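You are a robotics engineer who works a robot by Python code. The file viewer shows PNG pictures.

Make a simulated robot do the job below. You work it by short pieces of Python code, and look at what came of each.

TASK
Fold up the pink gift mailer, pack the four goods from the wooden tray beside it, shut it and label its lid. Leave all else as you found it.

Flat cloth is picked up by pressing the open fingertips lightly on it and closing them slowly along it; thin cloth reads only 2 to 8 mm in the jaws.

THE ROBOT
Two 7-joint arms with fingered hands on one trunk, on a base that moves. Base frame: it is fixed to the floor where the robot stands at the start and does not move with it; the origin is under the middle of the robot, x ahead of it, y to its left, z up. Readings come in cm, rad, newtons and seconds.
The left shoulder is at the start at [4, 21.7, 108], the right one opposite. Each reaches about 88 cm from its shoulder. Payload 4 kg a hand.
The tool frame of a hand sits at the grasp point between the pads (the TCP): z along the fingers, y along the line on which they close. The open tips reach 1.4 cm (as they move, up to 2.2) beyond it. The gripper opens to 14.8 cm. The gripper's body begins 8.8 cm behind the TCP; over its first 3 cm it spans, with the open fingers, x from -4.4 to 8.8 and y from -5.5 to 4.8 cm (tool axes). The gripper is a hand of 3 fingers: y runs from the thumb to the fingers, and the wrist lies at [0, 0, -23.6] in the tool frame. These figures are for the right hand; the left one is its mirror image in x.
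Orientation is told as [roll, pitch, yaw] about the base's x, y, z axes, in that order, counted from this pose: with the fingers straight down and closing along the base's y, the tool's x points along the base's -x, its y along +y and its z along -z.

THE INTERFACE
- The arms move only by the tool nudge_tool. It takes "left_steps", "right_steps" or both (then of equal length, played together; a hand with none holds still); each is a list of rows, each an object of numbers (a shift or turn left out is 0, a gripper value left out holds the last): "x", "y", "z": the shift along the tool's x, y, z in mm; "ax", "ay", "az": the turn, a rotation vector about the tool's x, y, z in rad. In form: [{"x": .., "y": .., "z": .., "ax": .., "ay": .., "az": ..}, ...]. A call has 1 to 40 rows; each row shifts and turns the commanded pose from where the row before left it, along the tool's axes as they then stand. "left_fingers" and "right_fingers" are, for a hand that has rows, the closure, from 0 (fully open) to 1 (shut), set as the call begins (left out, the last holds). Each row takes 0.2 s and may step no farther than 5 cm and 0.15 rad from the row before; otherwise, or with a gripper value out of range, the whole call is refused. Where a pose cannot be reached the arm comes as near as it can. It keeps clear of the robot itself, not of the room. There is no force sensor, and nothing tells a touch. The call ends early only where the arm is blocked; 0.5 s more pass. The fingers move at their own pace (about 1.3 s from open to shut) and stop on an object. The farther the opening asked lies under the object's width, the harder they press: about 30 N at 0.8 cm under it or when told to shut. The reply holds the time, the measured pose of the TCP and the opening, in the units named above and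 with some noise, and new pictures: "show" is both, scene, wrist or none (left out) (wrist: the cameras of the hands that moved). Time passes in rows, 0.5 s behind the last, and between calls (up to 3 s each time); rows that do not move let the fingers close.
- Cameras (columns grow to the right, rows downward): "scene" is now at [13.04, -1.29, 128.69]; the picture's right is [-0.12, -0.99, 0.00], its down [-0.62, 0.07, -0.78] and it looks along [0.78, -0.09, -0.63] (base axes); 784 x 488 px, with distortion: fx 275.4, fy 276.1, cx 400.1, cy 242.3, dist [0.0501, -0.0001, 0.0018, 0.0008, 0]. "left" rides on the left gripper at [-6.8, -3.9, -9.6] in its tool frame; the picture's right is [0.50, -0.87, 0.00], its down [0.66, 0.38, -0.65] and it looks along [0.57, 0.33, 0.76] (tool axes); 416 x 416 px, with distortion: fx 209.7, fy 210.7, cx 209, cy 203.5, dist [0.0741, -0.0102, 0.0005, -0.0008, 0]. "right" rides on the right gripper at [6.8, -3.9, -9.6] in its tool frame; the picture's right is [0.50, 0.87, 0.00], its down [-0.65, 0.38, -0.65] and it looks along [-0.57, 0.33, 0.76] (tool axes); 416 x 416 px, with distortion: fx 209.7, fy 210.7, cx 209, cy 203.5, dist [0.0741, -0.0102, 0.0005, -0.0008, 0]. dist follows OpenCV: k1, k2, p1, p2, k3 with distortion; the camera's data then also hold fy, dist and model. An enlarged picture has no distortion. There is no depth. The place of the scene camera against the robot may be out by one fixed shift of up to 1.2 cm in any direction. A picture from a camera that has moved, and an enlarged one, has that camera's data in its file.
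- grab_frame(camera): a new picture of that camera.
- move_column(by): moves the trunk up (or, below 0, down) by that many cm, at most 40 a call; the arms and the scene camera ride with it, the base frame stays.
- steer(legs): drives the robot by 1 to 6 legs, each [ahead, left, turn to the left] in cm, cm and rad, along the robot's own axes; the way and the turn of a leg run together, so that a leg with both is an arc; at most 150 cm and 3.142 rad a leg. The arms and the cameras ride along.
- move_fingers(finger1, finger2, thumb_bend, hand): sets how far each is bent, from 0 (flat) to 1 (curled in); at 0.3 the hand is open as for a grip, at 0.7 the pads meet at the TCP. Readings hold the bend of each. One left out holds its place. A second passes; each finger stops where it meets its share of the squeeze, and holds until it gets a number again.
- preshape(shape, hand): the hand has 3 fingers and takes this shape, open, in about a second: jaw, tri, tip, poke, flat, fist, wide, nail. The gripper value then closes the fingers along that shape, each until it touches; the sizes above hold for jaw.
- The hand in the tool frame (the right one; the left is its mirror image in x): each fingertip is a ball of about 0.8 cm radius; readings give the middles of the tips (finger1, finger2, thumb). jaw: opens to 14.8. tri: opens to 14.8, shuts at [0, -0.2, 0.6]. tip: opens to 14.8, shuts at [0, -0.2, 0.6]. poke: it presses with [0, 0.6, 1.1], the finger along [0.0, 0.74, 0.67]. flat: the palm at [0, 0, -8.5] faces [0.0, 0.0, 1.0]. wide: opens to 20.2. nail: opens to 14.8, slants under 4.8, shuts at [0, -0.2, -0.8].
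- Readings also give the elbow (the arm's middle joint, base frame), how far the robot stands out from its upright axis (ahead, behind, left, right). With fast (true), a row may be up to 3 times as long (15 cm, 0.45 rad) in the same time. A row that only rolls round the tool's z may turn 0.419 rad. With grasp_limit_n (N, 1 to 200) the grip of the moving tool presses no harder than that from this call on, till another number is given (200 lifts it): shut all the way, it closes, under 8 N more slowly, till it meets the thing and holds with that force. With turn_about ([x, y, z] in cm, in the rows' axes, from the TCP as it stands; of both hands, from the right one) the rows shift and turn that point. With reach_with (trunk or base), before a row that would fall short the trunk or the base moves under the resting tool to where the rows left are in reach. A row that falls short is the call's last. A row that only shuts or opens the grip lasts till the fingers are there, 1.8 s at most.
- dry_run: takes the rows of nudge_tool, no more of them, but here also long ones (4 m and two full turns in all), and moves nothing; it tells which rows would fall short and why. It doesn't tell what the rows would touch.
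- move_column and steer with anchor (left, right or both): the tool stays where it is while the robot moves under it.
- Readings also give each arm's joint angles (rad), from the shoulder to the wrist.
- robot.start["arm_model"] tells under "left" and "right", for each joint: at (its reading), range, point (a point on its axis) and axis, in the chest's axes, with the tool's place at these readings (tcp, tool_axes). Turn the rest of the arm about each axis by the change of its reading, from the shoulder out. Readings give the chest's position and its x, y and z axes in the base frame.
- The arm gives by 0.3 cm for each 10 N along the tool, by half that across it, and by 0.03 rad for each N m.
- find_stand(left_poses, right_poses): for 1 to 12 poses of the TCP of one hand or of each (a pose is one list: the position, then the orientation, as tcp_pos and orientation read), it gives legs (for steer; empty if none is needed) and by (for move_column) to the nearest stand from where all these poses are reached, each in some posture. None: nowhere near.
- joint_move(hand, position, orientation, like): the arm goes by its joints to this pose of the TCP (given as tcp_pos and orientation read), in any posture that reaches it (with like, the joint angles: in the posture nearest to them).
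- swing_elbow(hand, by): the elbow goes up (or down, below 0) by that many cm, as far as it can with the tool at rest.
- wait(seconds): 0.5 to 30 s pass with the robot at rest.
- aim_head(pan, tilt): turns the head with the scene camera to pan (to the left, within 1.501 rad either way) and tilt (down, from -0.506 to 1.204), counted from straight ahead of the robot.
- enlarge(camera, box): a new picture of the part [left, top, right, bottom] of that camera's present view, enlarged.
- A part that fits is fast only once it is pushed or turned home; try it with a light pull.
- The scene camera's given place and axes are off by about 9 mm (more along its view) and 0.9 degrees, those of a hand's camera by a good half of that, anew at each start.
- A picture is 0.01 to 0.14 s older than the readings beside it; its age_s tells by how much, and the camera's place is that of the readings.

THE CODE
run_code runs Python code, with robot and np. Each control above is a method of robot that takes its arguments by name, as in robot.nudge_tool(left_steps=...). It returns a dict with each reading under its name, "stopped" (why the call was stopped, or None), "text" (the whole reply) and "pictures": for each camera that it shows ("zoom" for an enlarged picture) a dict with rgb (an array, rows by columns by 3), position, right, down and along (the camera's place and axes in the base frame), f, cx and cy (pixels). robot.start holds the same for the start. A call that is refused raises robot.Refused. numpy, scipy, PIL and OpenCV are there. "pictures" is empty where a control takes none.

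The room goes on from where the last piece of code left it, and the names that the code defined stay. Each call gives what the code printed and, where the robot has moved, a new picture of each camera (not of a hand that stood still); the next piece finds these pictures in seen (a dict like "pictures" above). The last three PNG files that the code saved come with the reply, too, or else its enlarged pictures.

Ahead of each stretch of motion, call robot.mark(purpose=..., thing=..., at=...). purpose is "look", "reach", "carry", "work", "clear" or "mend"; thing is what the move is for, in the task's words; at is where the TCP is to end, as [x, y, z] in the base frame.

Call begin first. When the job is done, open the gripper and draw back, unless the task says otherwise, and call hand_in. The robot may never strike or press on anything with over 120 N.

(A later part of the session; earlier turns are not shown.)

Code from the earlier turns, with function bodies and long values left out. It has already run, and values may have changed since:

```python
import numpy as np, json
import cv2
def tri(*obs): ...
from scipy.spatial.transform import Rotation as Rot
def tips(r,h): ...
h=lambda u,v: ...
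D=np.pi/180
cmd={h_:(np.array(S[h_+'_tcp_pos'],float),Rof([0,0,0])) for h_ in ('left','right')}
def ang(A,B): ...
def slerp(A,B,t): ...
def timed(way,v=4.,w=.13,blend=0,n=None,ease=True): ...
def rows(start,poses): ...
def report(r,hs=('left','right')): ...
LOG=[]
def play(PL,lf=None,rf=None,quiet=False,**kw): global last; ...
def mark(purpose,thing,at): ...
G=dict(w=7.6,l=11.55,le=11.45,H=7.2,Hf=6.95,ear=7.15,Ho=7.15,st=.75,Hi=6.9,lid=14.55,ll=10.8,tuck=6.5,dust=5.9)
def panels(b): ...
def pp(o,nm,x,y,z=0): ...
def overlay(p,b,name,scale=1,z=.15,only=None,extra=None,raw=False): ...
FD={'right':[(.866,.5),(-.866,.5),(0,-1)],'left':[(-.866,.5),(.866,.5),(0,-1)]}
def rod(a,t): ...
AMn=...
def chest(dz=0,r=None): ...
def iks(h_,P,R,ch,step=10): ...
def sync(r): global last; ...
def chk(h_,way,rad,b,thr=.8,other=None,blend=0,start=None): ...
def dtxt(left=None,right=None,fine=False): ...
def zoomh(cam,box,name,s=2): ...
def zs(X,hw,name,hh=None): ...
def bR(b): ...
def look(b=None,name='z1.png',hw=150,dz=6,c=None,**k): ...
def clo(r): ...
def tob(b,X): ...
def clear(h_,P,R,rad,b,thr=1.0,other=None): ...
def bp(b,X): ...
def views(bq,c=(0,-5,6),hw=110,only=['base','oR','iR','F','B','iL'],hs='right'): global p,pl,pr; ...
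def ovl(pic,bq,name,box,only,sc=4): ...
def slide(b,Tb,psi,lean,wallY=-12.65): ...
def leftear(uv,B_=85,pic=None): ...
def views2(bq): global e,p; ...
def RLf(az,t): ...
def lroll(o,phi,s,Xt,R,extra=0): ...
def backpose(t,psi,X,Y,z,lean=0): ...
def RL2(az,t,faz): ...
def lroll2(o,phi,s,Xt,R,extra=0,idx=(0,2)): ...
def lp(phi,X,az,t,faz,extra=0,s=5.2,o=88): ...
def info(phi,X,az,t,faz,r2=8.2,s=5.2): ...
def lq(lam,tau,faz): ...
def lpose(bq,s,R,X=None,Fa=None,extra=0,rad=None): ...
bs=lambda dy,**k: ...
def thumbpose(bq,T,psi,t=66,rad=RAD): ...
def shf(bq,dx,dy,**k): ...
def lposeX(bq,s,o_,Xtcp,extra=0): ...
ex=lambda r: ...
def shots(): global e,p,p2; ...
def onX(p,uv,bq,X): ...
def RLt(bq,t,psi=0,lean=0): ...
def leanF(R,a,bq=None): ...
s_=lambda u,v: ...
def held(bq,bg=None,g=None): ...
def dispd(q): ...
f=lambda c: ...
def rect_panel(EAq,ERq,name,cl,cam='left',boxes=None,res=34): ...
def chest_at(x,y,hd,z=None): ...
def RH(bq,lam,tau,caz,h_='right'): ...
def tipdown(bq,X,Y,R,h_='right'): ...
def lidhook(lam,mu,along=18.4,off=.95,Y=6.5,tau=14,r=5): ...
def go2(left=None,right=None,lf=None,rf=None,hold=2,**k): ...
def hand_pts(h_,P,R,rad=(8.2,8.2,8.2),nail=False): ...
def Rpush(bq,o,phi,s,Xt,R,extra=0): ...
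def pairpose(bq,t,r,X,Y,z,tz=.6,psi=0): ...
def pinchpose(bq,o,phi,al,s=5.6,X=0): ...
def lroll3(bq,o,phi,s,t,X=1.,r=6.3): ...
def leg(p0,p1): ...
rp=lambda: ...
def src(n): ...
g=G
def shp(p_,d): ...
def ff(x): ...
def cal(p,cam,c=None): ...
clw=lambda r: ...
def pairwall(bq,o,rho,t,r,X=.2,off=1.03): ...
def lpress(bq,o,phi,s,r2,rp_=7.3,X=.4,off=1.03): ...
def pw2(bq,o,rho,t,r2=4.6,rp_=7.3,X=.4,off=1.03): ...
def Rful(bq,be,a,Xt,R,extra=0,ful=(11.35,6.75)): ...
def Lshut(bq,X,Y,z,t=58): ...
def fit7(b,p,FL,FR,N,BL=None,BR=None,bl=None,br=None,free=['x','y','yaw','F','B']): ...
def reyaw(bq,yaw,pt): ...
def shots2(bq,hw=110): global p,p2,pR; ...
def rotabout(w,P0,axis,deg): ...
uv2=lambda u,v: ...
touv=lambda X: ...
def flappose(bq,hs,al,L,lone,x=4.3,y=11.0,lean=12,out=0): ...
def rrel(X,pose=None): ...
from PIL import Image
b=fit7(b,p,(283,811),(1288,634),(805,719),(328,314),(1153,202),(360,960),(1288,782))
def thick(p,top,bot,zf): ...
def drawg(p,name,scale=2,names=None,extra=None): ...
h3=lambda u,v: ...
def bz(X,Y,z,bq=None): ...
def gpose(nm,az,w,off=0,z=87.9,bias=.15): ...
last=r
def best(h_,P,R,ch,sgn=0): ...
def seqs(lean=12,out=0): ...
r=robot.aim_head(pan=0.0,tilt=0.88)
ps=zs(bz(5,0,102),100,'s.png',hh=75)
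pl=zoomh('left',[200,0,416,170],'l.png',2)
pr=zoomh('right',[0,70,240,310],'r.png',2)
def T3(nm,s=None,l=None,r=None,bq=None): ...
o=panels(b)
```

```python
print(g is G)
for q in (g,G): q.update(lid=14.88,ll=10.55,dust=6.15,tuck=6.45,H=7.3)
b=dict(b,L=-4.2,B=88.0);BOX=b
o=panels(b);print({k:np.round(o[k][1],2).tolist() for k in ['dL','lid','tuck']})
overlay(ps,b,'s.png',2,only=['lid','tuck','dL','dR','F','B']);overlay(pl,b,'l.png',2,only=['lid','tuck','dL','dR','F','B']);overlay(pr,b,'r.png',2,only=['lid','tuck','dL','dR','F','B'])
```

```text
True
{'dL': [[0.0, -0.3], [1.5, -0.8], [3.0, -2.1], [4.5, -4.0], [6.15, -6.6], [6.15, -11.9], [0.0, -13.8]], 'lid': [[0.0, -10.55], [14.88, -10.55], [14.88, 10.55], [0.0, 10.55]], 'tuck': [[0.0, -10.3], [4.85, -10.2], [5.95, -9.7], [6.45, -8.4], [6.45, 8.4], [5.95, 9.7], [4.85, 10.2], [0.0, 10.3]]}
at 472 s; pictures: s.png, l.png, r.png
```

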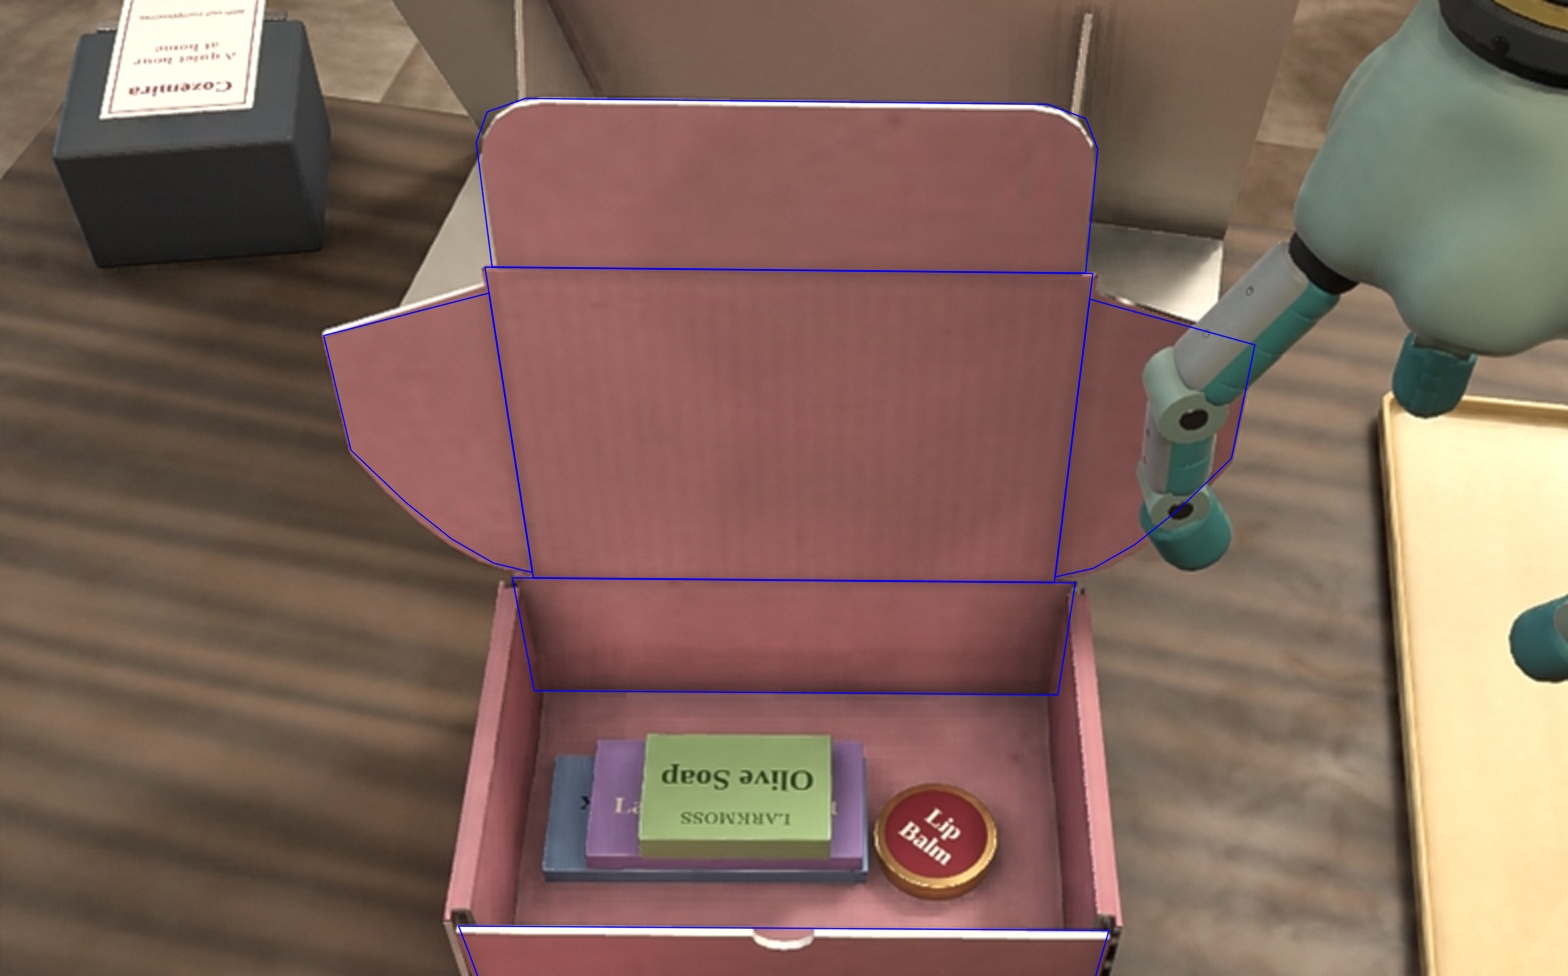

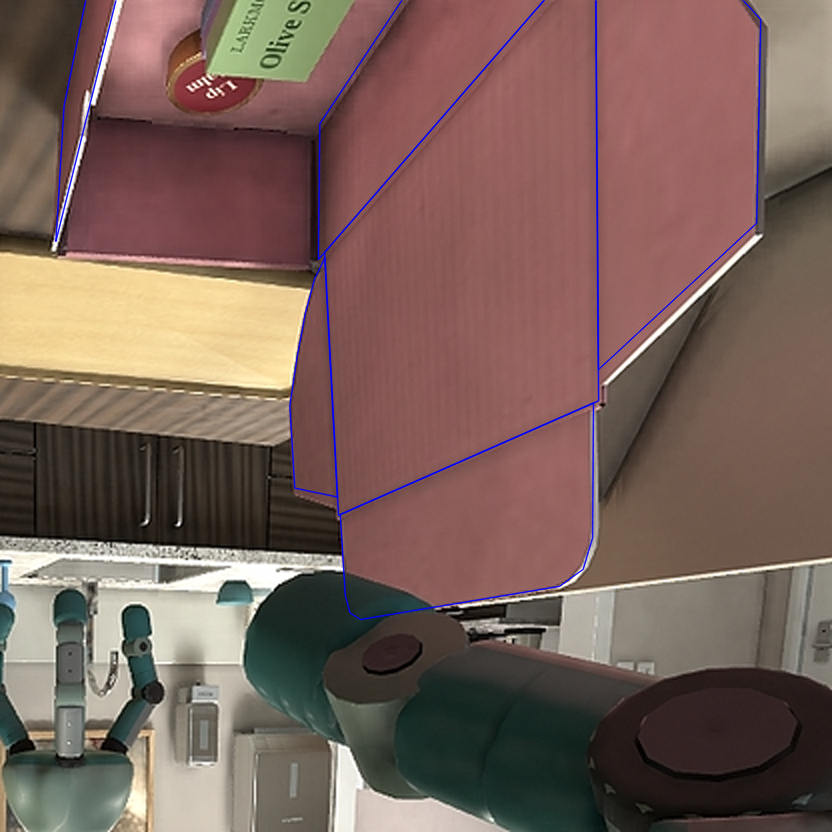

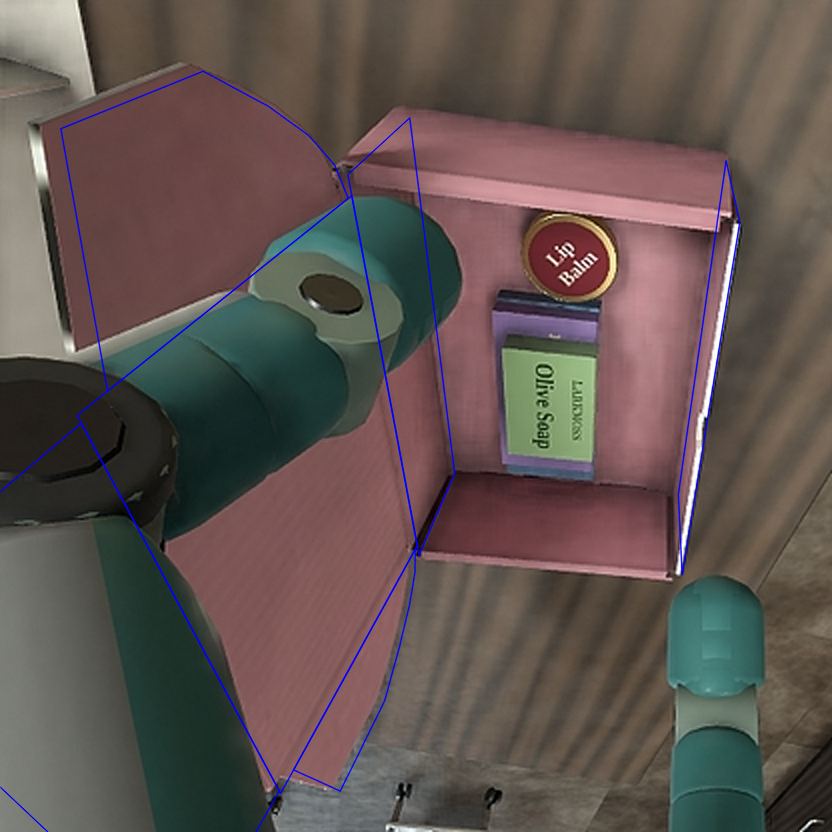

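```python
XP,YP=4.0,11.3
def fp(hs,al,L,bq=None,**k): return flappose(bq or b,hs,al,L,1,x=XP,y=YP,**k)
def back(w,d,side=0,hs=None):
    return (w[0]-w[1][:,2]*d-(w[1]@np.array([*FD[hs][1],0])*side if side else 0),w[1])
A={}
for hs in ('left','right'):
    w0,_=fp(hs,0,-5.5);sg=1 if hs=='left' else -1
    pre=back(w0,6,.3,hs);mid=(cmd[hs][0]*.45+pre[0]*.55+[0,0,2.5],slerp(cmd[hs][1],w0[1],.62))
    A[hs]=[mid,pre,back(w0,2.5,.3,hs)]
    print(hs,[tob(b,w[0]).round(1).tolist() for w in A[hs]],chk(hs,A[hs]+[back(w0,0,.3,hs)],(3.2,)*3,b,2.5,blend=2))
seq=[(0,-5.5),(25,-5),(50,-4),(75,-2),(100,0),(100,15),(99,30),(97,45),(95,56)]
Sq={hs:[fp(hs,al,L)[0] for al,L in seq] for hs in A}
print(dtxt(left=A['left']+Sq['left'],right=A['right']+Sq['right'],fine=True))
for al,L in seq:
    wl,bb=fp('left',al,L);wr,bb=fp('right',al,L,bq=bb)
    c=clear('left',*wl,(.9,)*3,bb,1.5,other=(*wr,(.9,)*3));c.pop('dL',0);c2=clear('right',*wr,(.9,)*3,bb,1.5);c2.pop('dR',0)
    print(al,L,c,c2.get('easel'))
```

```text
left [[0.2, 22.1, 31.3], [10.8, 15.9, 24.8], [10.4, 15.2, 21.4]] {'lid': ('f2t', 1.84, 37, [79.5, -3.4, 105.3]), 'tuck': ('f2m', 2.29, 36, [79.3, -3.3, 106.3]), 'dL': ('f1t', 1.37, 36, [79.3, -3.3, 106.3])}
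right [[3.1, -16.2, 28.7], [10.8, -15.9, 24.8], [10.4, -15.2, 21.4]] {'tuck': ('f2m', 2.29, 28, [109.0, -2.4, 106.3]), 'lid': ('f2t', 1.84, 29, [108.8, -2.5, 105.3]), 'dR': ('f1t', 1.37, 28, [109.0, -2.4, 106.3]), 'easel': ('cam', 1.78, 29, [108.8, -2.5, 105.3])}
right hand would fall short: row 29, 30, 31, 32 (row 29: joint 5 at its end (1 is at the shoulder); short by 0.5 cm and 0.035 rad; another posture of the arm reaches the last pose; with reach_with the robot looks for a place from 
0 -5.5 {} ('cam', 1.98)
25 -5 {} None
50 -4 {} None
75 -2 {} None
100 0 {} None
100 15 {} None
99 30 {} None
97 45 {} None
95 56 {'F': ('f0m', 1.19), 'oL': ('f0m', 1.2), 'sL': ('f0m', 1.3), 'iL': ('f0m', 1.43)} None
at 472 s; pictures: scene
```

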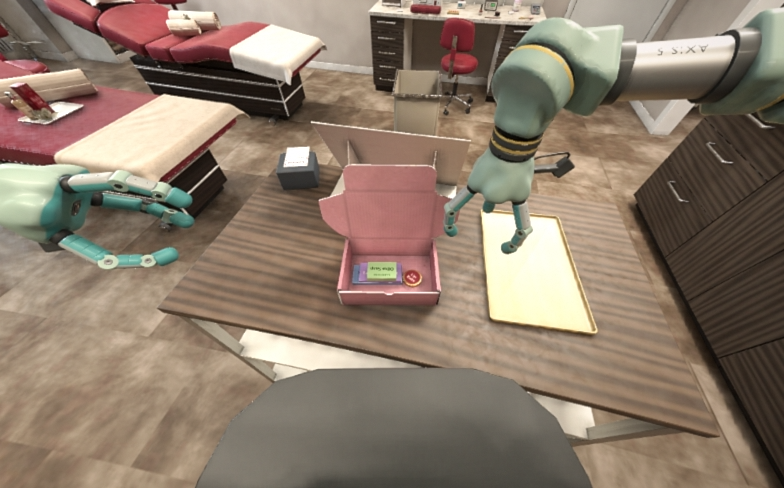

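```python
def mk(o0,o1,lean1=12,bq=None):
    outs=np.interp([0,1,2,3,4,5,6,7,8],[0,4,6,8],[o0,o1*.5,o1,o1]);leans=np.interp(range(9),[0,4,8],[12,12,lean1])
    Sq={hs:[fp(hs,al,L,bq=bq,out=o_,lean=le)[0] for (al,L),o_,le in zip(seq,outs,leans)] for hs in ('left','right')};A={}
    for hs in Sq:
        w0=Sq[hs][0];pre=back(w0,6,.2,hs);mid=(cmd[hs][0]*.45+pre[0]*.55+[0,0,2.5],slerp(cmd[hs][1],w0[1],.62));A[hs]=[mid,pre,back(w0,2.5,.2,hs)]
    return A,Sq
for o0,o1 in [(-7,0),(-7,12),(-7,20),(-7,28)]:
    A,Sq=mk(o0,o1)
    print(o0,o1,dtxt(left=A['left']+Sq['left'],right=A['right']+Sq['right'],fine=True))
    print('   ',clear('right',*Sq['right'][0],(2.8,)*3,b,1.2))
    for w in Sq['right'][4:]:
        d,res=iks('right',*w,chest(),10);print('    d',round(d),[(x[0],round(x[1][4],1),round(x[1][5],1)) for x in res if x[1][5]>0][::2])
```

```text
-7 0 right hand would fall short: row 29, 30, 31, 32 (row 29: joint 5 at its end (1 is at the shoulder); short by 0.6 cm and 0.052 rad; another posture of the arm reaches the last pose; with reach_with the robot looks for a place from 
    {'dR': ('f0t', 1.0)}
    d 49 [(50, np.float64(2.8), np.float64(2.7)), (80, np.float64(-2.6), np.float64(2.0)), (100, np.float64(-2.2), np.float64(1.6)), (120, np.float64(-1.8), np.float64(1.3)), (140, np.float64(-1.5), np.float64(1.0))]
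    d 41 [(50, np.float64(2.6), np.float64(2.7)), (100, np.float64(-2.6), np.float64(1.7)), (120, np.float64(-2.4), np.float64(1.3)), (140, np.float64(-2.2), np.float64(1.0))]
    d 35 [(-10, np.float64(1.9), np.float64(2.4)), (10, np.float64(1.9), np.float64(2.6)), (30, np.float64(2.1), np.float64(2.6)), (50, np.float64(2.4), np.float64(2.5)), (70, np.float64(2.7), np.float64(2.3))]
    d 33 [(-20, np.float64(2.2), np.float64(1.6)), (0, np.float64(2.1), np.float64(1.8)), (20, np.float64(2.1), np.float64(2.0)), (40, np.float64(2.1), np.float64(2.1)), (60, np.float64(2.2), np.float64(2.3)), (80, np.float64(2.3), np.float64(2.3)), (100, np.float64(2.5), np.float64(2.3)), (120, np.float64(2.7), np.float64(2.1))]
    d 35 [(-30, np.float64(2.5), np.float64(1.0)), (-10, np.float64(2.3), np.float64(1.2)), (10, np.float64(2.1), np.float64(1.4)), (30, np.float64(2.0), np.float64(1.7)), (50, np.float64(2.0), np.float64(1.9)), (70, np.float64(1.9), np.float64(2.2)), (90, np.float64(2.0), np.float64(2.4)), (110, np.float64(2.1), np.float64(2.5)), (130, np.float64(2.3), np.float64(2.5))]
-7 12 right hand would fall short: row 28, 29, 30, 31, 32 (row 28: joint 5 at its end (1 is at the shoulder); short by 0.3 cm and 0.017 rad; another posture of the arm reaches the last pose; with reach_with the robot looks for a place f
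    {'dR': ('f0t', 1.0)}
    d 48 [(40, np.float64(2.7), np.float64(2.8)), (80, np.float64(-2.5), np.float64(1.9)), (100, np.float64(-2.1), np.float64(1.5)), (120, np.float64(-1.8), np.float64(1.1)), (140, np.float64(-1.5), np.float64(0.8))]
    d 39 [(30, np.float64(2.4), np.float64(2.8)), (80, np.float64(-2.8), np.float64(1.8)), (100, np.float64(-2.6), np.float64(1.5)), (120, np.float64(-2.4), np.float64(1.1)), (140, np.float64(-2.4), np.float64(0.8))]
    d 33 [(-20, np.float64(2.2), np.float64(2.3)), (0, np.float64(2.3), np.float64(2.3)), (20, np.float64(2.5), np.float64(2.3)), (40, np.float64(2.7), np.float64(2.2)), (60, np.float64(2.9), np.float64(2.0))]
    d 32 [(-20, np.float64(2.6), np.float64(1.6)), (0, np.float64(2.6), np.float64(1.6)), (20, np.float64(2.5), np.float64(1.7)), (40, np.float64(2.5), np.float64(1.7)), (60, np.float64(2.5), np.float64(1.8)), (80, np.float64(2.5), np.float64(1.8)), (100, np.float64(2.5), np.float64(1.8)), (120, np.float64(2.5), np.float64(1.9))]
    d 34 [(-10, np.float64(2.8), np.float64(1.1)), (10, np.float64(2.6), np.float64(1.1)), (30, np.float64(2.4), np.float64(1.3)), (50, np.float64(2.3), np.float64(1.4)), (70, np.float64(2.2), np.float64(1.6)), (90, np.float64(2.1), np.float64(1.8)), (110, np.float64(2.1), np.float64(2.0)), (130, np.float64(2.1), np.float64(2.2))]
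-7 20 right hand would fall short: row 28, 29, 30, 31, 32 (row 28: joint 5 at its end (1 is at the shoulder); short by 0.6 cm and 0.052 rad; another posture of the arm reaches the last pose; with reach_with the robot looks for a place f
    {'dR': ('f0t', 1.0)}
    d 47 [(60, np.float64(-2.8), np.float64(2.2)), (80, np.float64(-2.4), np.float64(1.8)), (100, np.float64(-2.1), np.float64(1.4)), (120, np.float64(-1.8), np.float64(1.0)), (140, np.float64(-1.4), np.float64(0.7))]
    d 39 [(20, np.float64(2.4), np.float64(2.7)), (70, np.float64(-2.8), np.float64(1.8)), (90, np.float64(-2.6), np.float64(1.5)), (110, np.float64(-2.5), np.float64(1.1)), (130, np.float64(-2.5), np.float64(0.8))]
    d 33 [(-20, np.float64(2.4), np.float64(2.3)), (0, np.float64(2.6), np.float64(2.2)), (20, np.float64(2.8), np.float64(2.1))]
    d 32 [(-20, np.float64(2.9), np.float64(1.6)), (0, np.float64(2.8), np.float64(1.5)), (20, np.float64(2.8), np.float64(1.5)), (40, np.float64(2.8), np.float64(1.4)), (60, np.float64(2.7), np.float64(1.4)), (80, np.float64(2.6), np.float64(1.5)), (100, np.float64(2.5), np.float64(1.5)), (120, np.float64(2.5), np.float64(1.6))]
    d 34 [(20, np.float64(2.8), np.float64(1.0)), (40, np.float64(2.6), np.float64(1.1)), (60, np.float64(2.4), np.float64(1.2)), (80, np.float64(2.3), np.float64(1.4)), (100, np.float64(2.1), np.float64(1.6)), (120, np.float64(2.1), np.float64(1.8))]
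-7 28 right hand would fall short: row 28, 29, 30, 31, 32 (row 28: joint 5 at its end (1 is at the shoulder); short by 0.5 cm and 0.052 rad; another posture of the arm reaches the last pose; with reach_with the robot looks for a place f
    {'dR': ('f0t', 1.0)}
    d 47 [(30, np.float64(2.7), np.float64(2.8)), (70, np.float64(-2.5), np.float64(1.9)), (90, np.float64(-2.2), np.float64(1.5)), (110, np.float64(-1.9), np.float64(1.1)), (130, np.float64(-1.6), np.float64(0.8))]
    d 38 [(0, np.float64(2.2), np.float64(2.8)), (20, np.float64(2.7), np.float64(2.5)), (70, np.float64(-2.7), np.float64(1.6)), (90, np.float64(-2.6), np.float64(1.3)), (110, np.float64(-2.5), np.float64(1.0)), (130, np.float64(-2.6), np.float64(0.7))]
    d 34 [(-20, np.float64(2.6), np.float64(2.2)), (0, np.float64(2.8), np.float64(2.1))]
    d 33 [(70, np.float64(2.8), np.float64(1.1)), (90, np.float64(2.6), np.float64(1.2)), (110, np.float64(2.5), np.float64(1.3)), (130, np.float64(2.3), np.float64(1.4))]
    d 35 [(50, np.float64(2.8), np.float64(0.8)), (70, np.float64(2.5), np.float64(0.9)), (90, np.float64(2.3), np.float64(1.1)), (110, np.float64(2.1), np.float64(1.4)), (130, np.float64(2.0), np.float64(1.6))]
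at 472 s; pictures: scene
```

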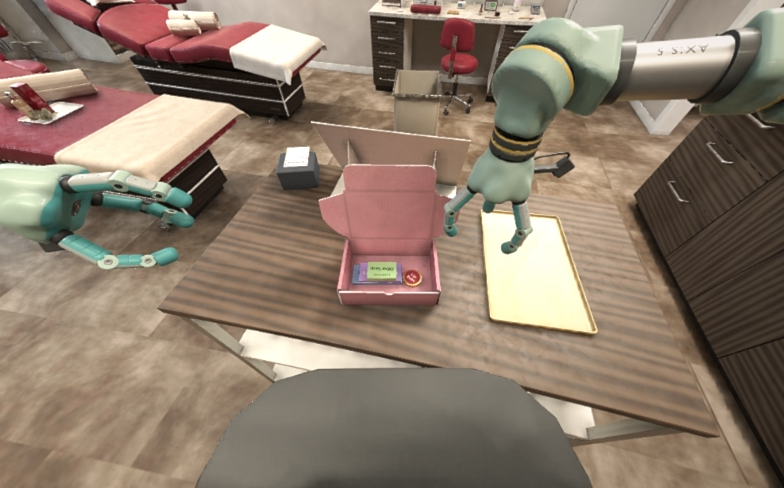

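```python
def fkq(h_,q,ch=None):
    p0,a0,at,tcp,ta,rg=AMn[h_];c,A_=ch or chest();R=np.eye(3);t=np.zeros(3);J=[]
    for i in range(7):
        J.append(A_@(R@p0[i]+t)+c);Q=rod(a0[i],q[i]-at[i]);t=t+R@(p0[i]-Q@p0[i]);R=R@Q
    return A_@(R@tcp+t)+c,A_@R@ta,J
P,R,J=fkq('right',last['right_joint angles']);print(P,cmd['right'][0],ang(R,cmd['right'][1]))
A,Sq=mk(-7,5)
for dback in (6,9):
  pre=back(Sq['right'][0],dback,.2,'right')
  d,res=iks('right',*pre,chest(),10);res=[x for x in res if x[1][5]<0];print(d,[(x[0],np.round(x[1],1).tolist(),round(x[2],2)) for x in res])
  for x in res:
    if x[0] not in (90,110): continue
    q0=np.array(last['right_joint angles']);q1=x[1];print('sw',x[0])
    for s in np.linspace(0,1,11):
        P,R,J=fkq('right',q0+(q1-q0)*s);print('  ',round(s,1),tob(b,P).round(0),clear('right',P,R,(5.3,)*3,b,3,other=(*cmd['left'],(4,6,4))))
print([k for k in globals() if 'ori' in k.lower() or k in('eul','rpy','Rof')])
```

```text
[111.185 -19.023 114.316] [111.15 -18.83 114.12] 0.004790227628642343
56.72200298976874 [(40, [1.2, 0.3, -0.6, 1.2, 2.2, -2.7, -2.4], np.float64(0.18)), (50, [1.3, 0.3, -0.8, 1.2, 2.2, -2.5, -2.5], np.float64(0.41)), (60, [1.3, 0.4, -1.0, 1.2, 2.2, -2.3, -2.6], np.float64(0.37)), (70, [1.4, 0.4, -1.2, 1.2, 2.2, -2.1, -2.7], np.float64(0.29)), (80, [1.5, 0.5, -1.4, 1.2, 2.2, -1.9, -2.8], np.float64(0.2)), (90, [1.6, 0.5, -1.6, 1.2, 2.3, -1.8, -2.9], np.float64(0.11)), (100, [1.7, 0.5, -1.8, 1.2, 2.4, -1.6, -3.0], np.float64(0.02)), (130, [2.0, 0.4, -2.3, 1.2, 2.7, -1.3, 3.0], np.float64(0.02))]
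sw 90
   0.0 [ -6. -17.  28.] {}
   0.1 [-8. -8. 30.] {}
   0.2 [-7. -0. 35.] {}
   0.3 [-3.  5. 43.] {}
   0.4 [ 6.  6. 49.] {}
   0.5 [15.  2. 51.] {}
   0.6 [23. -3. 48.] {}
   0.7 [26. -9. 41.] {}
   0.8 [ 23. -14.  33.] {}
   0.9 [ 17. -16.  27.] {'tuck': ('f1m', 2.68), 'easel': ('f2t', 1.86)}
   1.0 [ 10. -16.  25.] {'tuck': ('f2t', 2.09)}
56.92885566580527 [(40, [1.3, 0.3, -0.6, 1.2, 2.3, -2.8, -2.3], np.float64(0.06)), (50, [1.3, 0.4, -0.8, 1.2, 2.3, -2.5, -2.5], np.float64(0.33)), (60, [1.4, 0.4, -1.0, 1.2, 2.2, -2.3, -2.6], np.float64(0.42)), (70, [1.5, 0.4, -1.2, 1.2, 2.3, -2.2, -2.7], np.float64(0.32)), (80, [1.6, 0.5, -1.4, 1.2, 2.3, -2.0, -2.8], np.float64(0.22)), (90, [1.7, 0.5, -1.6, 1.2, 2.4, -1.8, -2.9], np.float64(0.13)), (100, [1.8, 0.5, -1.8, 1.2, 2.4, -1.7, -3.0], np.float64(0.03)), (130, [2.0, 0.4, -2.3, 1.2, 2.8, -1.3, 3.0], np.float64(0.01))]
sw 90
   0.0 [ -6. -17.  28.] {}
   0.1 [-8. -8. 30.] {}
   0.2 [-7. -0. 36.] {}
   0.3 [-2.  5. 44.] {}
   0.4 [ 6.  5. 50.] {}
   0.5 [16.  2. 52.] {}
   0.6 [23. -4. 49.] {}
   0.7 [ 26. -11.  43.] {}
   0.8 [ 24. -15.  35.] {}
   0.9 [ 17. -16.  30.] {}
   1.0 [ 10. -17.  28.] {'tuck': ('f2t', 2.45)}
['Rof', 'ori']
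at 472 s; pictures: none, as the robot has not moved
```

```python
LN=0
def fp(hs,al,L,bq=None,**k): return flappose(bq or b,hs,al,L,LN,x=XP,y=YP,**k)
def back(w,d,side=0,hs=None):
    return (w[0]-w[1][:,2]*d-(w[1]@np.array([*FD[hs][LN],0])*side if side else 0),w[1])
A,Sq=mk(0,6)
for (al,L),wl,wr in zip(seq,Sq['left'],Sq['right']):
    bb=dict(b,L=L,dL=al,dR=al);c=clear('left',*wl,(.9,)*3,bb,2,other=(*wr,(.9,)*3));c.pop('dL',0);c2=clear('right',*wr,(.9,)*3,bb,1.5)
    d,res=iks('right',*wr,chest(),20)
    print(al,L,c,c2.get('easel'),round(d),[(x[0],*np.round(x[1][4:],1).tolist()) for x in res if x[1][5]<0 and x[0] in (40,60,80,100)])
print('left',dtxt(left=A['left']+Sq['left'],fine=True))
for dback in (9,):
  pre=back(Sq['right'][0],dback,.2,'right')
  d,res=iks('right',*pre,chest(),10);res=[x for x in res if x[1][5]<0]
  for x in res:
    if x[0] not in (70,90): continue
    q0=np.array(last['right_joint angles']);q1=x[1];print('sw',x[0],q1.round(2))
    for s in np.linspace(0,1,11):
        P,R,J=fkq('right',q0+(q1-q0)*s);print('  ',round(s,1),tob(b,P).round(0),clear('right',P,R,(5.3,)*3,b,3,other=(*cmd['left'],(4,6,4))))
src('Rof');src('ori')
```

```text
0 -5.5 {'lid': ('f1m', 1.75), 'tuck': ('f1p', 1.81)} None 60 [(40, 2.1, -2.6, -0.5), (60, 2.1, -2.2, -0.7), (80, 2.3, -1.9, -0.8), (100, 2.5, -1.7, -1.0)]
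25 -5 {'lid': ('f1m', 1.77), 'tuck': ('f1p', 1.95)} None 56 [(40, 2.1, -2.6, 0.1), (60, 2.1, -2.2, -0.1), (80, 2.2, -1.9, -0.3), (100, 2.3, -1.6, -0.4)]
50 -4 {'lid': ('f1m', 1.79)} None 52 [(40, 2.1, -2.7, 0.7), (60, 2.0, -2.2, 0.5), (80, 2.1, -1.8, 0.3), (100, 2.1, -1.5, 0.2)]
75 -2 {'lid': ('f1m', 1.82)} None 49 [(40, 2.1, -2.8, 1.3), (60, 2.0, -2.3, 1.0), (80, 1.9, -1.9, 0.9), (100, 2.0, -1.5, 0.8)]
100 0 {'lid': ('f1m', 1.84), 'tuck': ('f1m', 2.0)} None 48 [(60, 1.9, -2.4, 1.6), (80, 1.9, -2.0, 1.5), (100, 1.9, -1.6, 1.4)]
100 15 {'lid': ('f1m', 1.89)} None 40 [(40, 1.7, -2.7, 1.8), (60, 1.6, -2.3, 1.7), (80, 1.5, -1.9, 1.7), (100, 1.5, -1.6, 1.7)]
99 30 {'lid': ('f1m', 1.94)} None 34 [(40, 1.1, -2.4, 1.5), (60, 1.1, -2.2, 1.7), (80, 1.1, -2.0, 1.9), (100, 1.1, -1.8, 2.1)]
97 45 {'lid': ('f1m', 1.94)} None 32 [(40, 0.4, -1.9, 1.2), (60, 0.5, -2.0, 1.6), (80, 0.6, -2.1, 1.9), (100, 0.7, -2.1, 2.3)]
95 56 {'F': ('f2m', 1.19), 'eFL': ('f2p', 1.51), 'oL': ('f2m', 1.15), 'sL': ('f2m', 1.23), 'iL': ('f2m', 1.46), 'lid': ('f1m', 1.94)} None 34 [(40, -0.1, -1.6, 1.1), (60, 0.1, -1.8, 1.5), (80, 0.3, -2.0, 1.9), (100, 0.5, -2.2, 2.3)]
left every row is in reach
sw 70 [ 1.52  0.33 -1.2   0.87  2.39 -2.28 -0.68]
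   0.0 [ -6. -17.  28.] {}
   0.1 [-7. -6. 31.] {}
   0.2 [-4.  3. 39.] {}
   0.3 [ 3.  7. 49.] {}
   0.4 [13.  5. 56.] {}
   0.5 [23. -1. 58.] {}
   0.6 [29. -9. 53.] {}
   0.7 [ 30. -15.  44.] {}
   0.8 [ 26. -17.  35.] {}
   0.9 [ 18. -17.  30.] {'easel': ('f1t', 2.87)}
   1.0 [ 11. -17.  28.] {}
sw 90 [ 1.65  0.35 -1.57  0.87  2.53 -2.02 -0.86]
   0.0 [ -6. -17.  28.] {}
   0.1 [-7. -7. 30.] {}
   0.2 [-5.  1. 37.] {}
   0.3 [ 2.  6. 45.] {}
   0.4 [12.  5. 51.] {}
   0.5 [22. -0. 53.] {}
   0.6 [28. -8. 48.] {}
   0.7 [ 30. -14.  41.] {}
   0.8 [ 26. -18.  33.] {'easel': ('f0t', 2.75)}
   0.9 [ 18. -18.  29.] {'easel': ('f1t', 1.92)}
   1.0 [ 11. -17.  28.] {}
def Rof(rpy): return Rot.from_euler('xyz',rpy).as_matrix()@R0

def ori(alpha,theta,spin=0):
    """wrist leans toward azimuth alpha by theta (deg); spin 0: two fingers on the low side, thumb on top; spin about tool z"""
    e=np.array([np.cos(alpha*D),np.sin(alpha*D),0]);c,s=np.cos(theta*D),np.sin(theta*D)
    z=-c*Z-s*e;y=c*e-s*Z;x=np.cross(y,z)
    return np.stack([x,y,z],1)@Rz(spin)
at 472 s; pictures: scene
```

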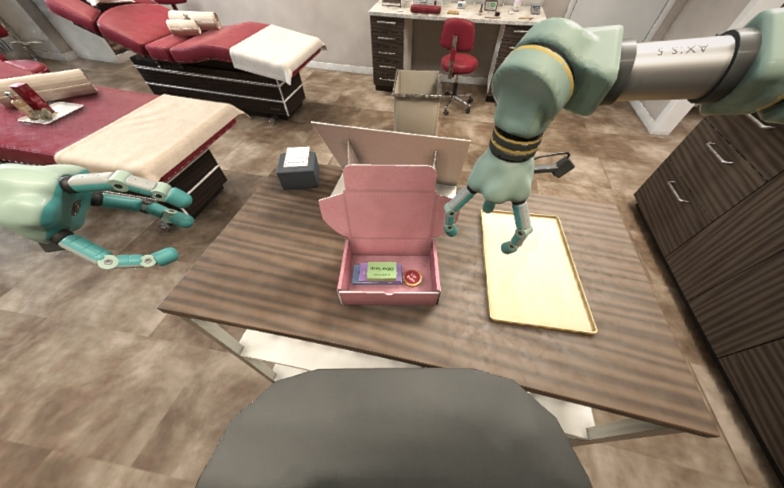

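```python
w0=Sq['right'][0];q0=np.array(last['right_joint angles']);P0=cmd['right'][0]
cands=[]
for X,Y,z,tl in [(0,-19,29,0),(0,-17,29,15),(2,-16,29,25),(-2,-16,29,25),(3,-16,29,10)]:
    R=Rot.from_rotvec(bR(b)@np.array([1,0,0])*tl*D).as_matrix()@w0[1];P=bp(b,(X,Y,z))
    d,res=iks('right',P,R,chest(),10)
    for x in res:
        if x[1][5]<0 and x[0] in (80,100):
            dev=0;cl={};zm=99
            for s in np.linspace(0,1,21):
                Pp,Rr,J=fkq('right',q0+(x[1]-q0)*s);u=np.clip((Pp-P0)@(P-P0)/((P-P0)@(P-P0)),0,1);dev=max(dev,np.linalg.norm(Pp-P0-u*(P-P0)))
                for k,v in clear('right',Pp,Rr,(5.3,)*3,b,6,other=(*cmd['left'],(4,6,4))).items(): cl[k]=min(cl.get(k,9),v[1])
            print((X,Y,z,tl),x[0],x[1].round(1),'dev',round(dev),cl,'wrist dir',(bR(b).T@-R[:,2]).round(2));cands.append((P,R,x[1]))
```

```text
(0, -19, 29, 0) 80 [ 1.6  0.7 -1.3  1.6  2.5 -2.1 -0.4] dev 34 {'tuck': 3.69} wrist dir [ 0.13 -0.21  0.97]
(0, -19, 29, 0) 100 [ 1.8  0.7 -1.8  1.6  2.5 -1.7 -0.7] dev 30 {'tuck': 3.45} wrist dir [ 0.13 -0.21  0.97]
(0, -17, 29, 15) 80 [ 1.5  0.7 -1.3  1.6  2.5 -1.8 -0.7] dev 31 {'tuck': 3.43} wrist dir [ 0.13 -0.45  0.88]
(0, -17, 29, 15) 100 [ 1.8  0.7 -1.8  1.6  2.6 -1.5 -0.9] dev 28 {'tuck': 3.13} wrist dir [ 0.13 -0.45  0.88]
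(2, -16, 29, 25) 80 [ 1.5  0.8 -1.3  1.5  2.6 -1.7 -0.9] dev 29 {'tuck': 2.71, 'easel': 4.96} wrist dir [ 0.13 -0.6   0.79]
(2, -16, 29, 25) 100 [ 1.8  0.7 -1.8  1.5  2.7 -1.4 -1.2] dev 26 {'tuck': 2.85, 'easel': 4.68} wrist dir [ 0.13 -0.6   0.79]
(-2, -16, 29, 25) 80 [ 1.5  0.8 -1.3  1.7  2.5 -1.6 -0.8] dev 29 {'tuck': 3.67} wrist dir [ 0.13 -0.6   0.79]
(-2, -16, 29, 25) 100 [ 1.8  0.8 -1.8  1.7  2.7 -1.3 -1.1] dev 26 {'tuck': 3.16} wrist dir [ 0.13 -0.6   0.79]
(3, -16, 29, 10) 80 [ 1.5  0.6 -1.4  1.4  2.5 -1.9 -0.6] dev 31 {'tuck': 1.92, 'easel': 5.74} wrist dir [ 0.13 -0.37  0.92]
(3, -16, 29, 10) 100 [ 1.8  0.6 -1.8  1.4  2.6 -1.6 -0.9] dev 28 {'tuck': 1.91, 'easel': 5.21} wrist dir [ 0.13 -0.37  0.92]
at 472 s; pictures: none, as the robot has not moved
```

```python
prev=None
for i,r_ in enumerate(LOG):
    if prev is not None:
        for hs in ('left','right'):
            a,c=prev[hs+'_joint angles'],r_[hs+'_joint angles']
            if a[5]*c[5]<0: print(i,hs,prev['clock'],r_['clock'],a,c,prev[hs+'_tcp_pos'],r_[hs+'_tcp_pos'])
    prev=r_
q1=cands[7][2];P,R=cands[7][:2]
path=[fkq('right',q0+(q1-q0)*s)[:2] for s in np.linspace(0,1,31)[1:]]
rest=[back(Sq['right'][0],6,.2,'right')]+Sq['right']
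t=robot.dry_run(right_steps=rows(cmd['right'],path+rest))['text'];print(t[:700])
```

```text
5 right 10.6 15.1 [1.41, 0.511, -1.573, 1.58, -2.477, 1.178, 0.473] [-0.04, 0.784, -0.267, 1.906, -0.469, -0.367, -1.744] [65.87, -8.28, 88.7] [55.81, -34.7, 85.87]
8 right 19.2 21.4 [0.33, 0.709, -0.485, 1.59, -0.428, -0.312, -1.778] [0.267, 0.866, -0.387, 1.429, -0.56, 0.326, -1.866] [66.11, -33.49, 85.94] [62.49, -37.98, 85.99]
25 right 58.7 63.7 [0.663, 0.632, -0.384, 0.723, -1.065, 1.286, -2.71] [0.208, 1.143, -0.621, 2.26, -1.251, -0.065, -1.719] [66.31, -33.73, 85.51] [45.93, -17.34, 98.44]
34 right 86.2 93.1 [1.302, 0.787, -1.958, 0.447, -2.297, -1.873, 0.438] [1.803, 0.653, -2.199, 0.789, -1.518, 1.581, -2.03] [61.46, -36.53, 92.42] [63.17, -43.06, 92.83]
59 right 157.3 159.4 [1.873, 1.058, -2.206, 2.199, -2.103, 0.398, 2.283] [1.784, 1.182, -2.213, 2.105, -2.238, -0.079, 2.433] [54.08, -15.92, 93.99] [56.16, -18.21, 96.91]
60 right 159.4 162.3 [1.784, 1.182, -2.213, 2.105, -2.238, -0.079, 2.433] [1.941, 0.888, -2.155, 2.004, -1.752, 0.691, 1.948] [56.16, -18.21, 96.91] [58.18, -16.58, 94.37]
89 left 255.8 262.6 [1.461, 0.881, -1.587, 1.023, -0.668, 0.438, -0.155] [1.82, 0.782, -2.164, 1.88, 0.365, -1.028, 0.084] [83.67, 36.88, 101.87] [75.54, 23.59, 101.75]
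right hand would fall short: row 36, 37, 38, 39, 40 (row 36: joint 5, 7 at its end (1 is at the shoulder); short by 0.3 cm and 0.052 rad; another posture of the arm reaches the last pose; with reach_with the robot looks for a place from which the rows are in reach)
right fingertips at the last pose, as now bent (base frame): [[99.9, -16.5, 97.4], [108.0, -14.1, 100.7], [107.4, -17.8, 92.4]]
at 472 s; pictures: scene
```

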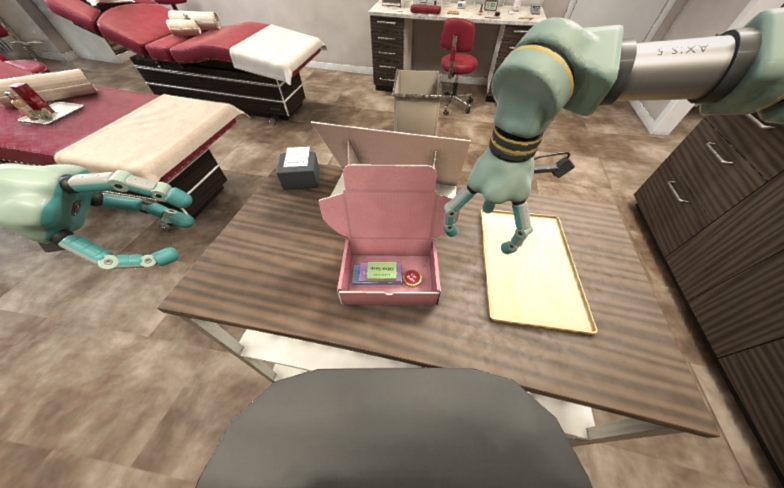

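```python
def jpath(keys,n=24):
    keys=np.array(keys);Q=np.concatenate([np.linspace(keys[i],keys[i+1],20,endpoint=False) for i in range(len(keys)-1)]+[keys[-1:]])
    W=[fkq('right',q)[:2] for q in Q];c=np.r_[0,np.cumsum([max(ang(W[i][1],W[i+1][1])/.15,np.linalg.norm(W[i][0]-W[i+1][0])/5) for i in range(len(W)-1)])]
    return [fkq('right',[np.interp(s,c,Q[:,j]) for j in range(7)])[:2] for s in np.linspace(0,c[-1],n+1)[1:]],c[-1]
d,res=iks('right',*back(Sq['right'][0],9,.2,'right'),chest(),10);qe=[x[1] for x in res if x[1][5]<0 and x[0]==90][0]
def key(s,q5,q6,q7): q=q0+(qe-q0)*s;q[4:]=q5,q6,q7;return q
rest=[Sq['right'][i] for i in (0,2,4,5,6,7,8)]
for nm,keys in [('A',[q0,key(0,-1.9,-.5,1.6),key(.1,-.3,-.6,.3),key(.3,1.4,-.8,-.6),key(.5,2.2,-1.7,-.7),qe]),
                ('B',[q0,key(0,-1.6,.6,1.4),key(0,0,.45,.1),key(.1,1.2,.4,-.7),key(.2,1.3,-.8,-.6),key(.5,2.2,-1.8,-.6),qe]),
                ('C',[q0,key(0,-1.2,.7,1.2),key(0,-.3,.5,.5),key(.1,-.2,-.5,.4),key(.3,1.4,-.8,-.6),key(.5,2.2,-1.8,-.6),qe])]:
    path,n=jpath(keys,30)
    t=robot.dry_run(right_steps=rows(cmd['right'],path+rest))['text'];print(nm,round(n),t[:200].split('\n')[0],np.array([tob(b,w[0]) for w in path[::4]]).round(0).tolist())
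```

```text
A 34 every row is in reach [[-4.0, -14.0, 28.0], [2.0, -3.0, 35.0], [0.0, 5.0, 47.0], [-4.0, 6.0, 58.0], [12.0, 0.0, 57.0], [19.0, -5.0, 46.0], [16.0, -9.0, 34.0], [11.0, -16.0, 29.0]]
B 31 every row is in reach [[-5.0, -13.0, 28.0], [-1.0, -1.0, 34.0], [-8.0, 5.0, 42.0], [-4.0, 7.0, 54.0], [6.0, 5.0, 50.0], [13.0, -2.0, 41.0], [14.0, -12.0, 33.0], [10.0, -17.0, 28.0]]
C 30 every row is in reach [[-7.0, -13.0, 28.0], [-7.0, -1.0, 34.0], [-10.0, 6.0, 45.0], [3.0, 5.0, 50.0], [14.0, -0.0, 53.0], [18.0, -5.0, 42.0], [14.0, -12.0, 32.0], [11.0, -17.0, 28.0]]
at 472 s; pictures: scene
```

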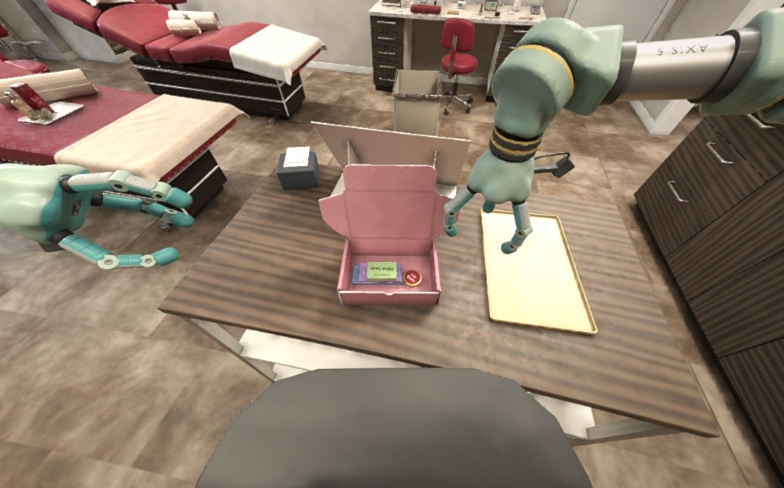

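```python
from scipy.ndimage import gaussian_filter1d
def jpath2(keys,sig=5):
    keys=np.array(keys);Q=np.concatenate([np.linspace(keys[i],keys[i+1],20,endpoint=False) for i in range(len(keys)-1)]+[keys[-1:]])
    Q=gaussian_filter1d(np.r_[[Q[0]]*20,Q,[Q[-1]]*20],sig,axis=0);return [fkq('right',q)[:2] for q in Q]
dense_=jpath2([q0,key(0,-1.6,.6,1.4),key(0,0,.45,.1),key(.1,1.2,.4,-.7),key(.25,1.3,-.8,-.6),key(.6,2.2,-1.7,-.7),qe])
dP=cmd['right'][0]-dense_[0][0]
wayR=[(w[0]+dP*(1-i/len(dense_)),w[1]) for i,w in enumerate(dense_)][8:-8:2]+[back(Sq['right'][0],5,.2,'right')]
PR=timed([cmd['right']]+wayR,4.8,.145,0);print(len(PR))
wl0=Sq['left'][0];midl=(cmd['left'][0]*.45+back(wl0,6,.2,'left')[0]*.55+[0,0,2.5],slerp(cmd['left'][1],wl0[1],.62))
PLf=timed([cmd['left'],midl,back(wl0,7,.2,'left'),back(wl0,5,.2,'left')],3,.12,3);PLf=[cmd['left']]*(len(PR)-len(PLf))+PLf
cl={}
for wl,wr in zip(PLf,PR):
    for hs,w,o_ in (('right',wr,wl),('left',wl,wr)):
        for k,v in clear(hs,*w,(3,)*3,b,7,other=(*o_,(3,)*3)).items():
            if v[1]<cl.get((hs,k),(0,99))[1]: cl[(hs,k)]=v
print(cl)
print(robot.dry_run(left_steps=rows(cmd['left'],PLf+[Sq['left'][i] for i in (0,4,6,8)]),right_steps=rows(cmd['right'],PR+[Sq['right'][i] for i in (0,4,6,8)]))['text'][:300])
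```

```text
32
{('right', 'tuck'): ('f1t', 2.71), ('right', 'easel'): ('f2t', 6.64), ('right', 'lid'): ('f1t', 2.94), ('left', 'lid'): ('f1t', 2.94), ('left', 'tuck'): ('f1t', 2.71), ('left', 'dL'): ('f1t', 3.27), ('right', 'dR'): ('f1t', 3.27)}
every row is in reach
left fingertips at the last pose, as now bent (base frame): [[87.4, -16.9, 97.4], [80.6, -14.7, 101.4], [82.7, -18.0, 94.2]]
right fingertips at the last pose, as now bent (base frame): [[99.8, -16.6, 97.5], [108.0, -14.1, 100.7], [107.4, -17.8, 92.4]]
at 472 s; pictures: scene
```

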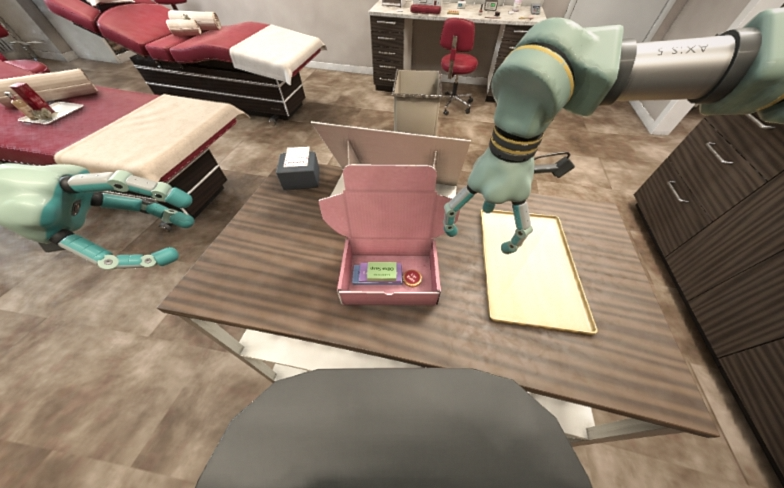

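```python
mark('reach','mailer side flaps',Sq['right'][0][0])
r=play({'left':PLf,'right':PR},lf=clw(3.0),rf=clo(3.0))
print(last['left_fingertips'],last['right_fingertips'],last['left_elbow'],last['right_elbow'])
def views(bq,only=None,c=None,hw=110,sh=(0,0,0)):
    global ps,pl,pr
    T=[tips(last,'left')+sh,tips(last,'right')+sh]
    pl=cal(robot.grab_frame(camera='left')['pictures']['left'],'left');overlay(pl,bq,'l.png',2,only=only,extra=T[0])
    pr=cal(robot.grab_frame(camera='right')['pictures']['right'],'right');overlay(pr,bq,'r.png',2,only=only,extra=T[1])
    ps=zs(c if c is not None else bz(3,0,100,bq),hw,'s.png');overlay(ps,bq,'s.png',2,only=only,extra=np.r_[T[0],T[1]])
views(b,['lid','tuck','dL','dR','F'])
```

```text
left tcp [ 78.4   -2.94 110.36] err [-0.007 -0.055  0.196] rot [ 0.001 -0.006 -0.002] gap 4.49 bend [0.59, 0.58, 0.58]
   tips [[78.66, -5.89, 110.13], [81.05, -1.38, 110.13], [76.0, -1.68, 109.08]] q [1.449, 0.393, -1.18, 0.97, 2.327, -2.231, -0.719]
right tcp [110.15  -1.78 110.26] err [0.329 0.152 0.096] rot [ 0.005 -0.003  0.002] gap 4.36 bend [0.58, 0.58, 0.58]
   tips [[110.14, -4.84, 110.04], [107.43, -0.34, 110.03], [112.54, -0.3, 108.93]] q [1.703, 0.372, -1.82, 0.979, -1.662, 1.763, 1.073]
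[[-2.49, 1.49, 0.64], [2.61, 1.52, 0.61], [0.01, -2.94, 0.57]] [[2.61, 1.49, 0.61], [-2.64, 1.49, 0.58], [-0.04, -3.05, 0.62]] [63.01, -26.1, 128.73] [128.35, -23.38, 135.45]
at 479 s; pictures: scene, right, left, l.png, r.png, s.png
```

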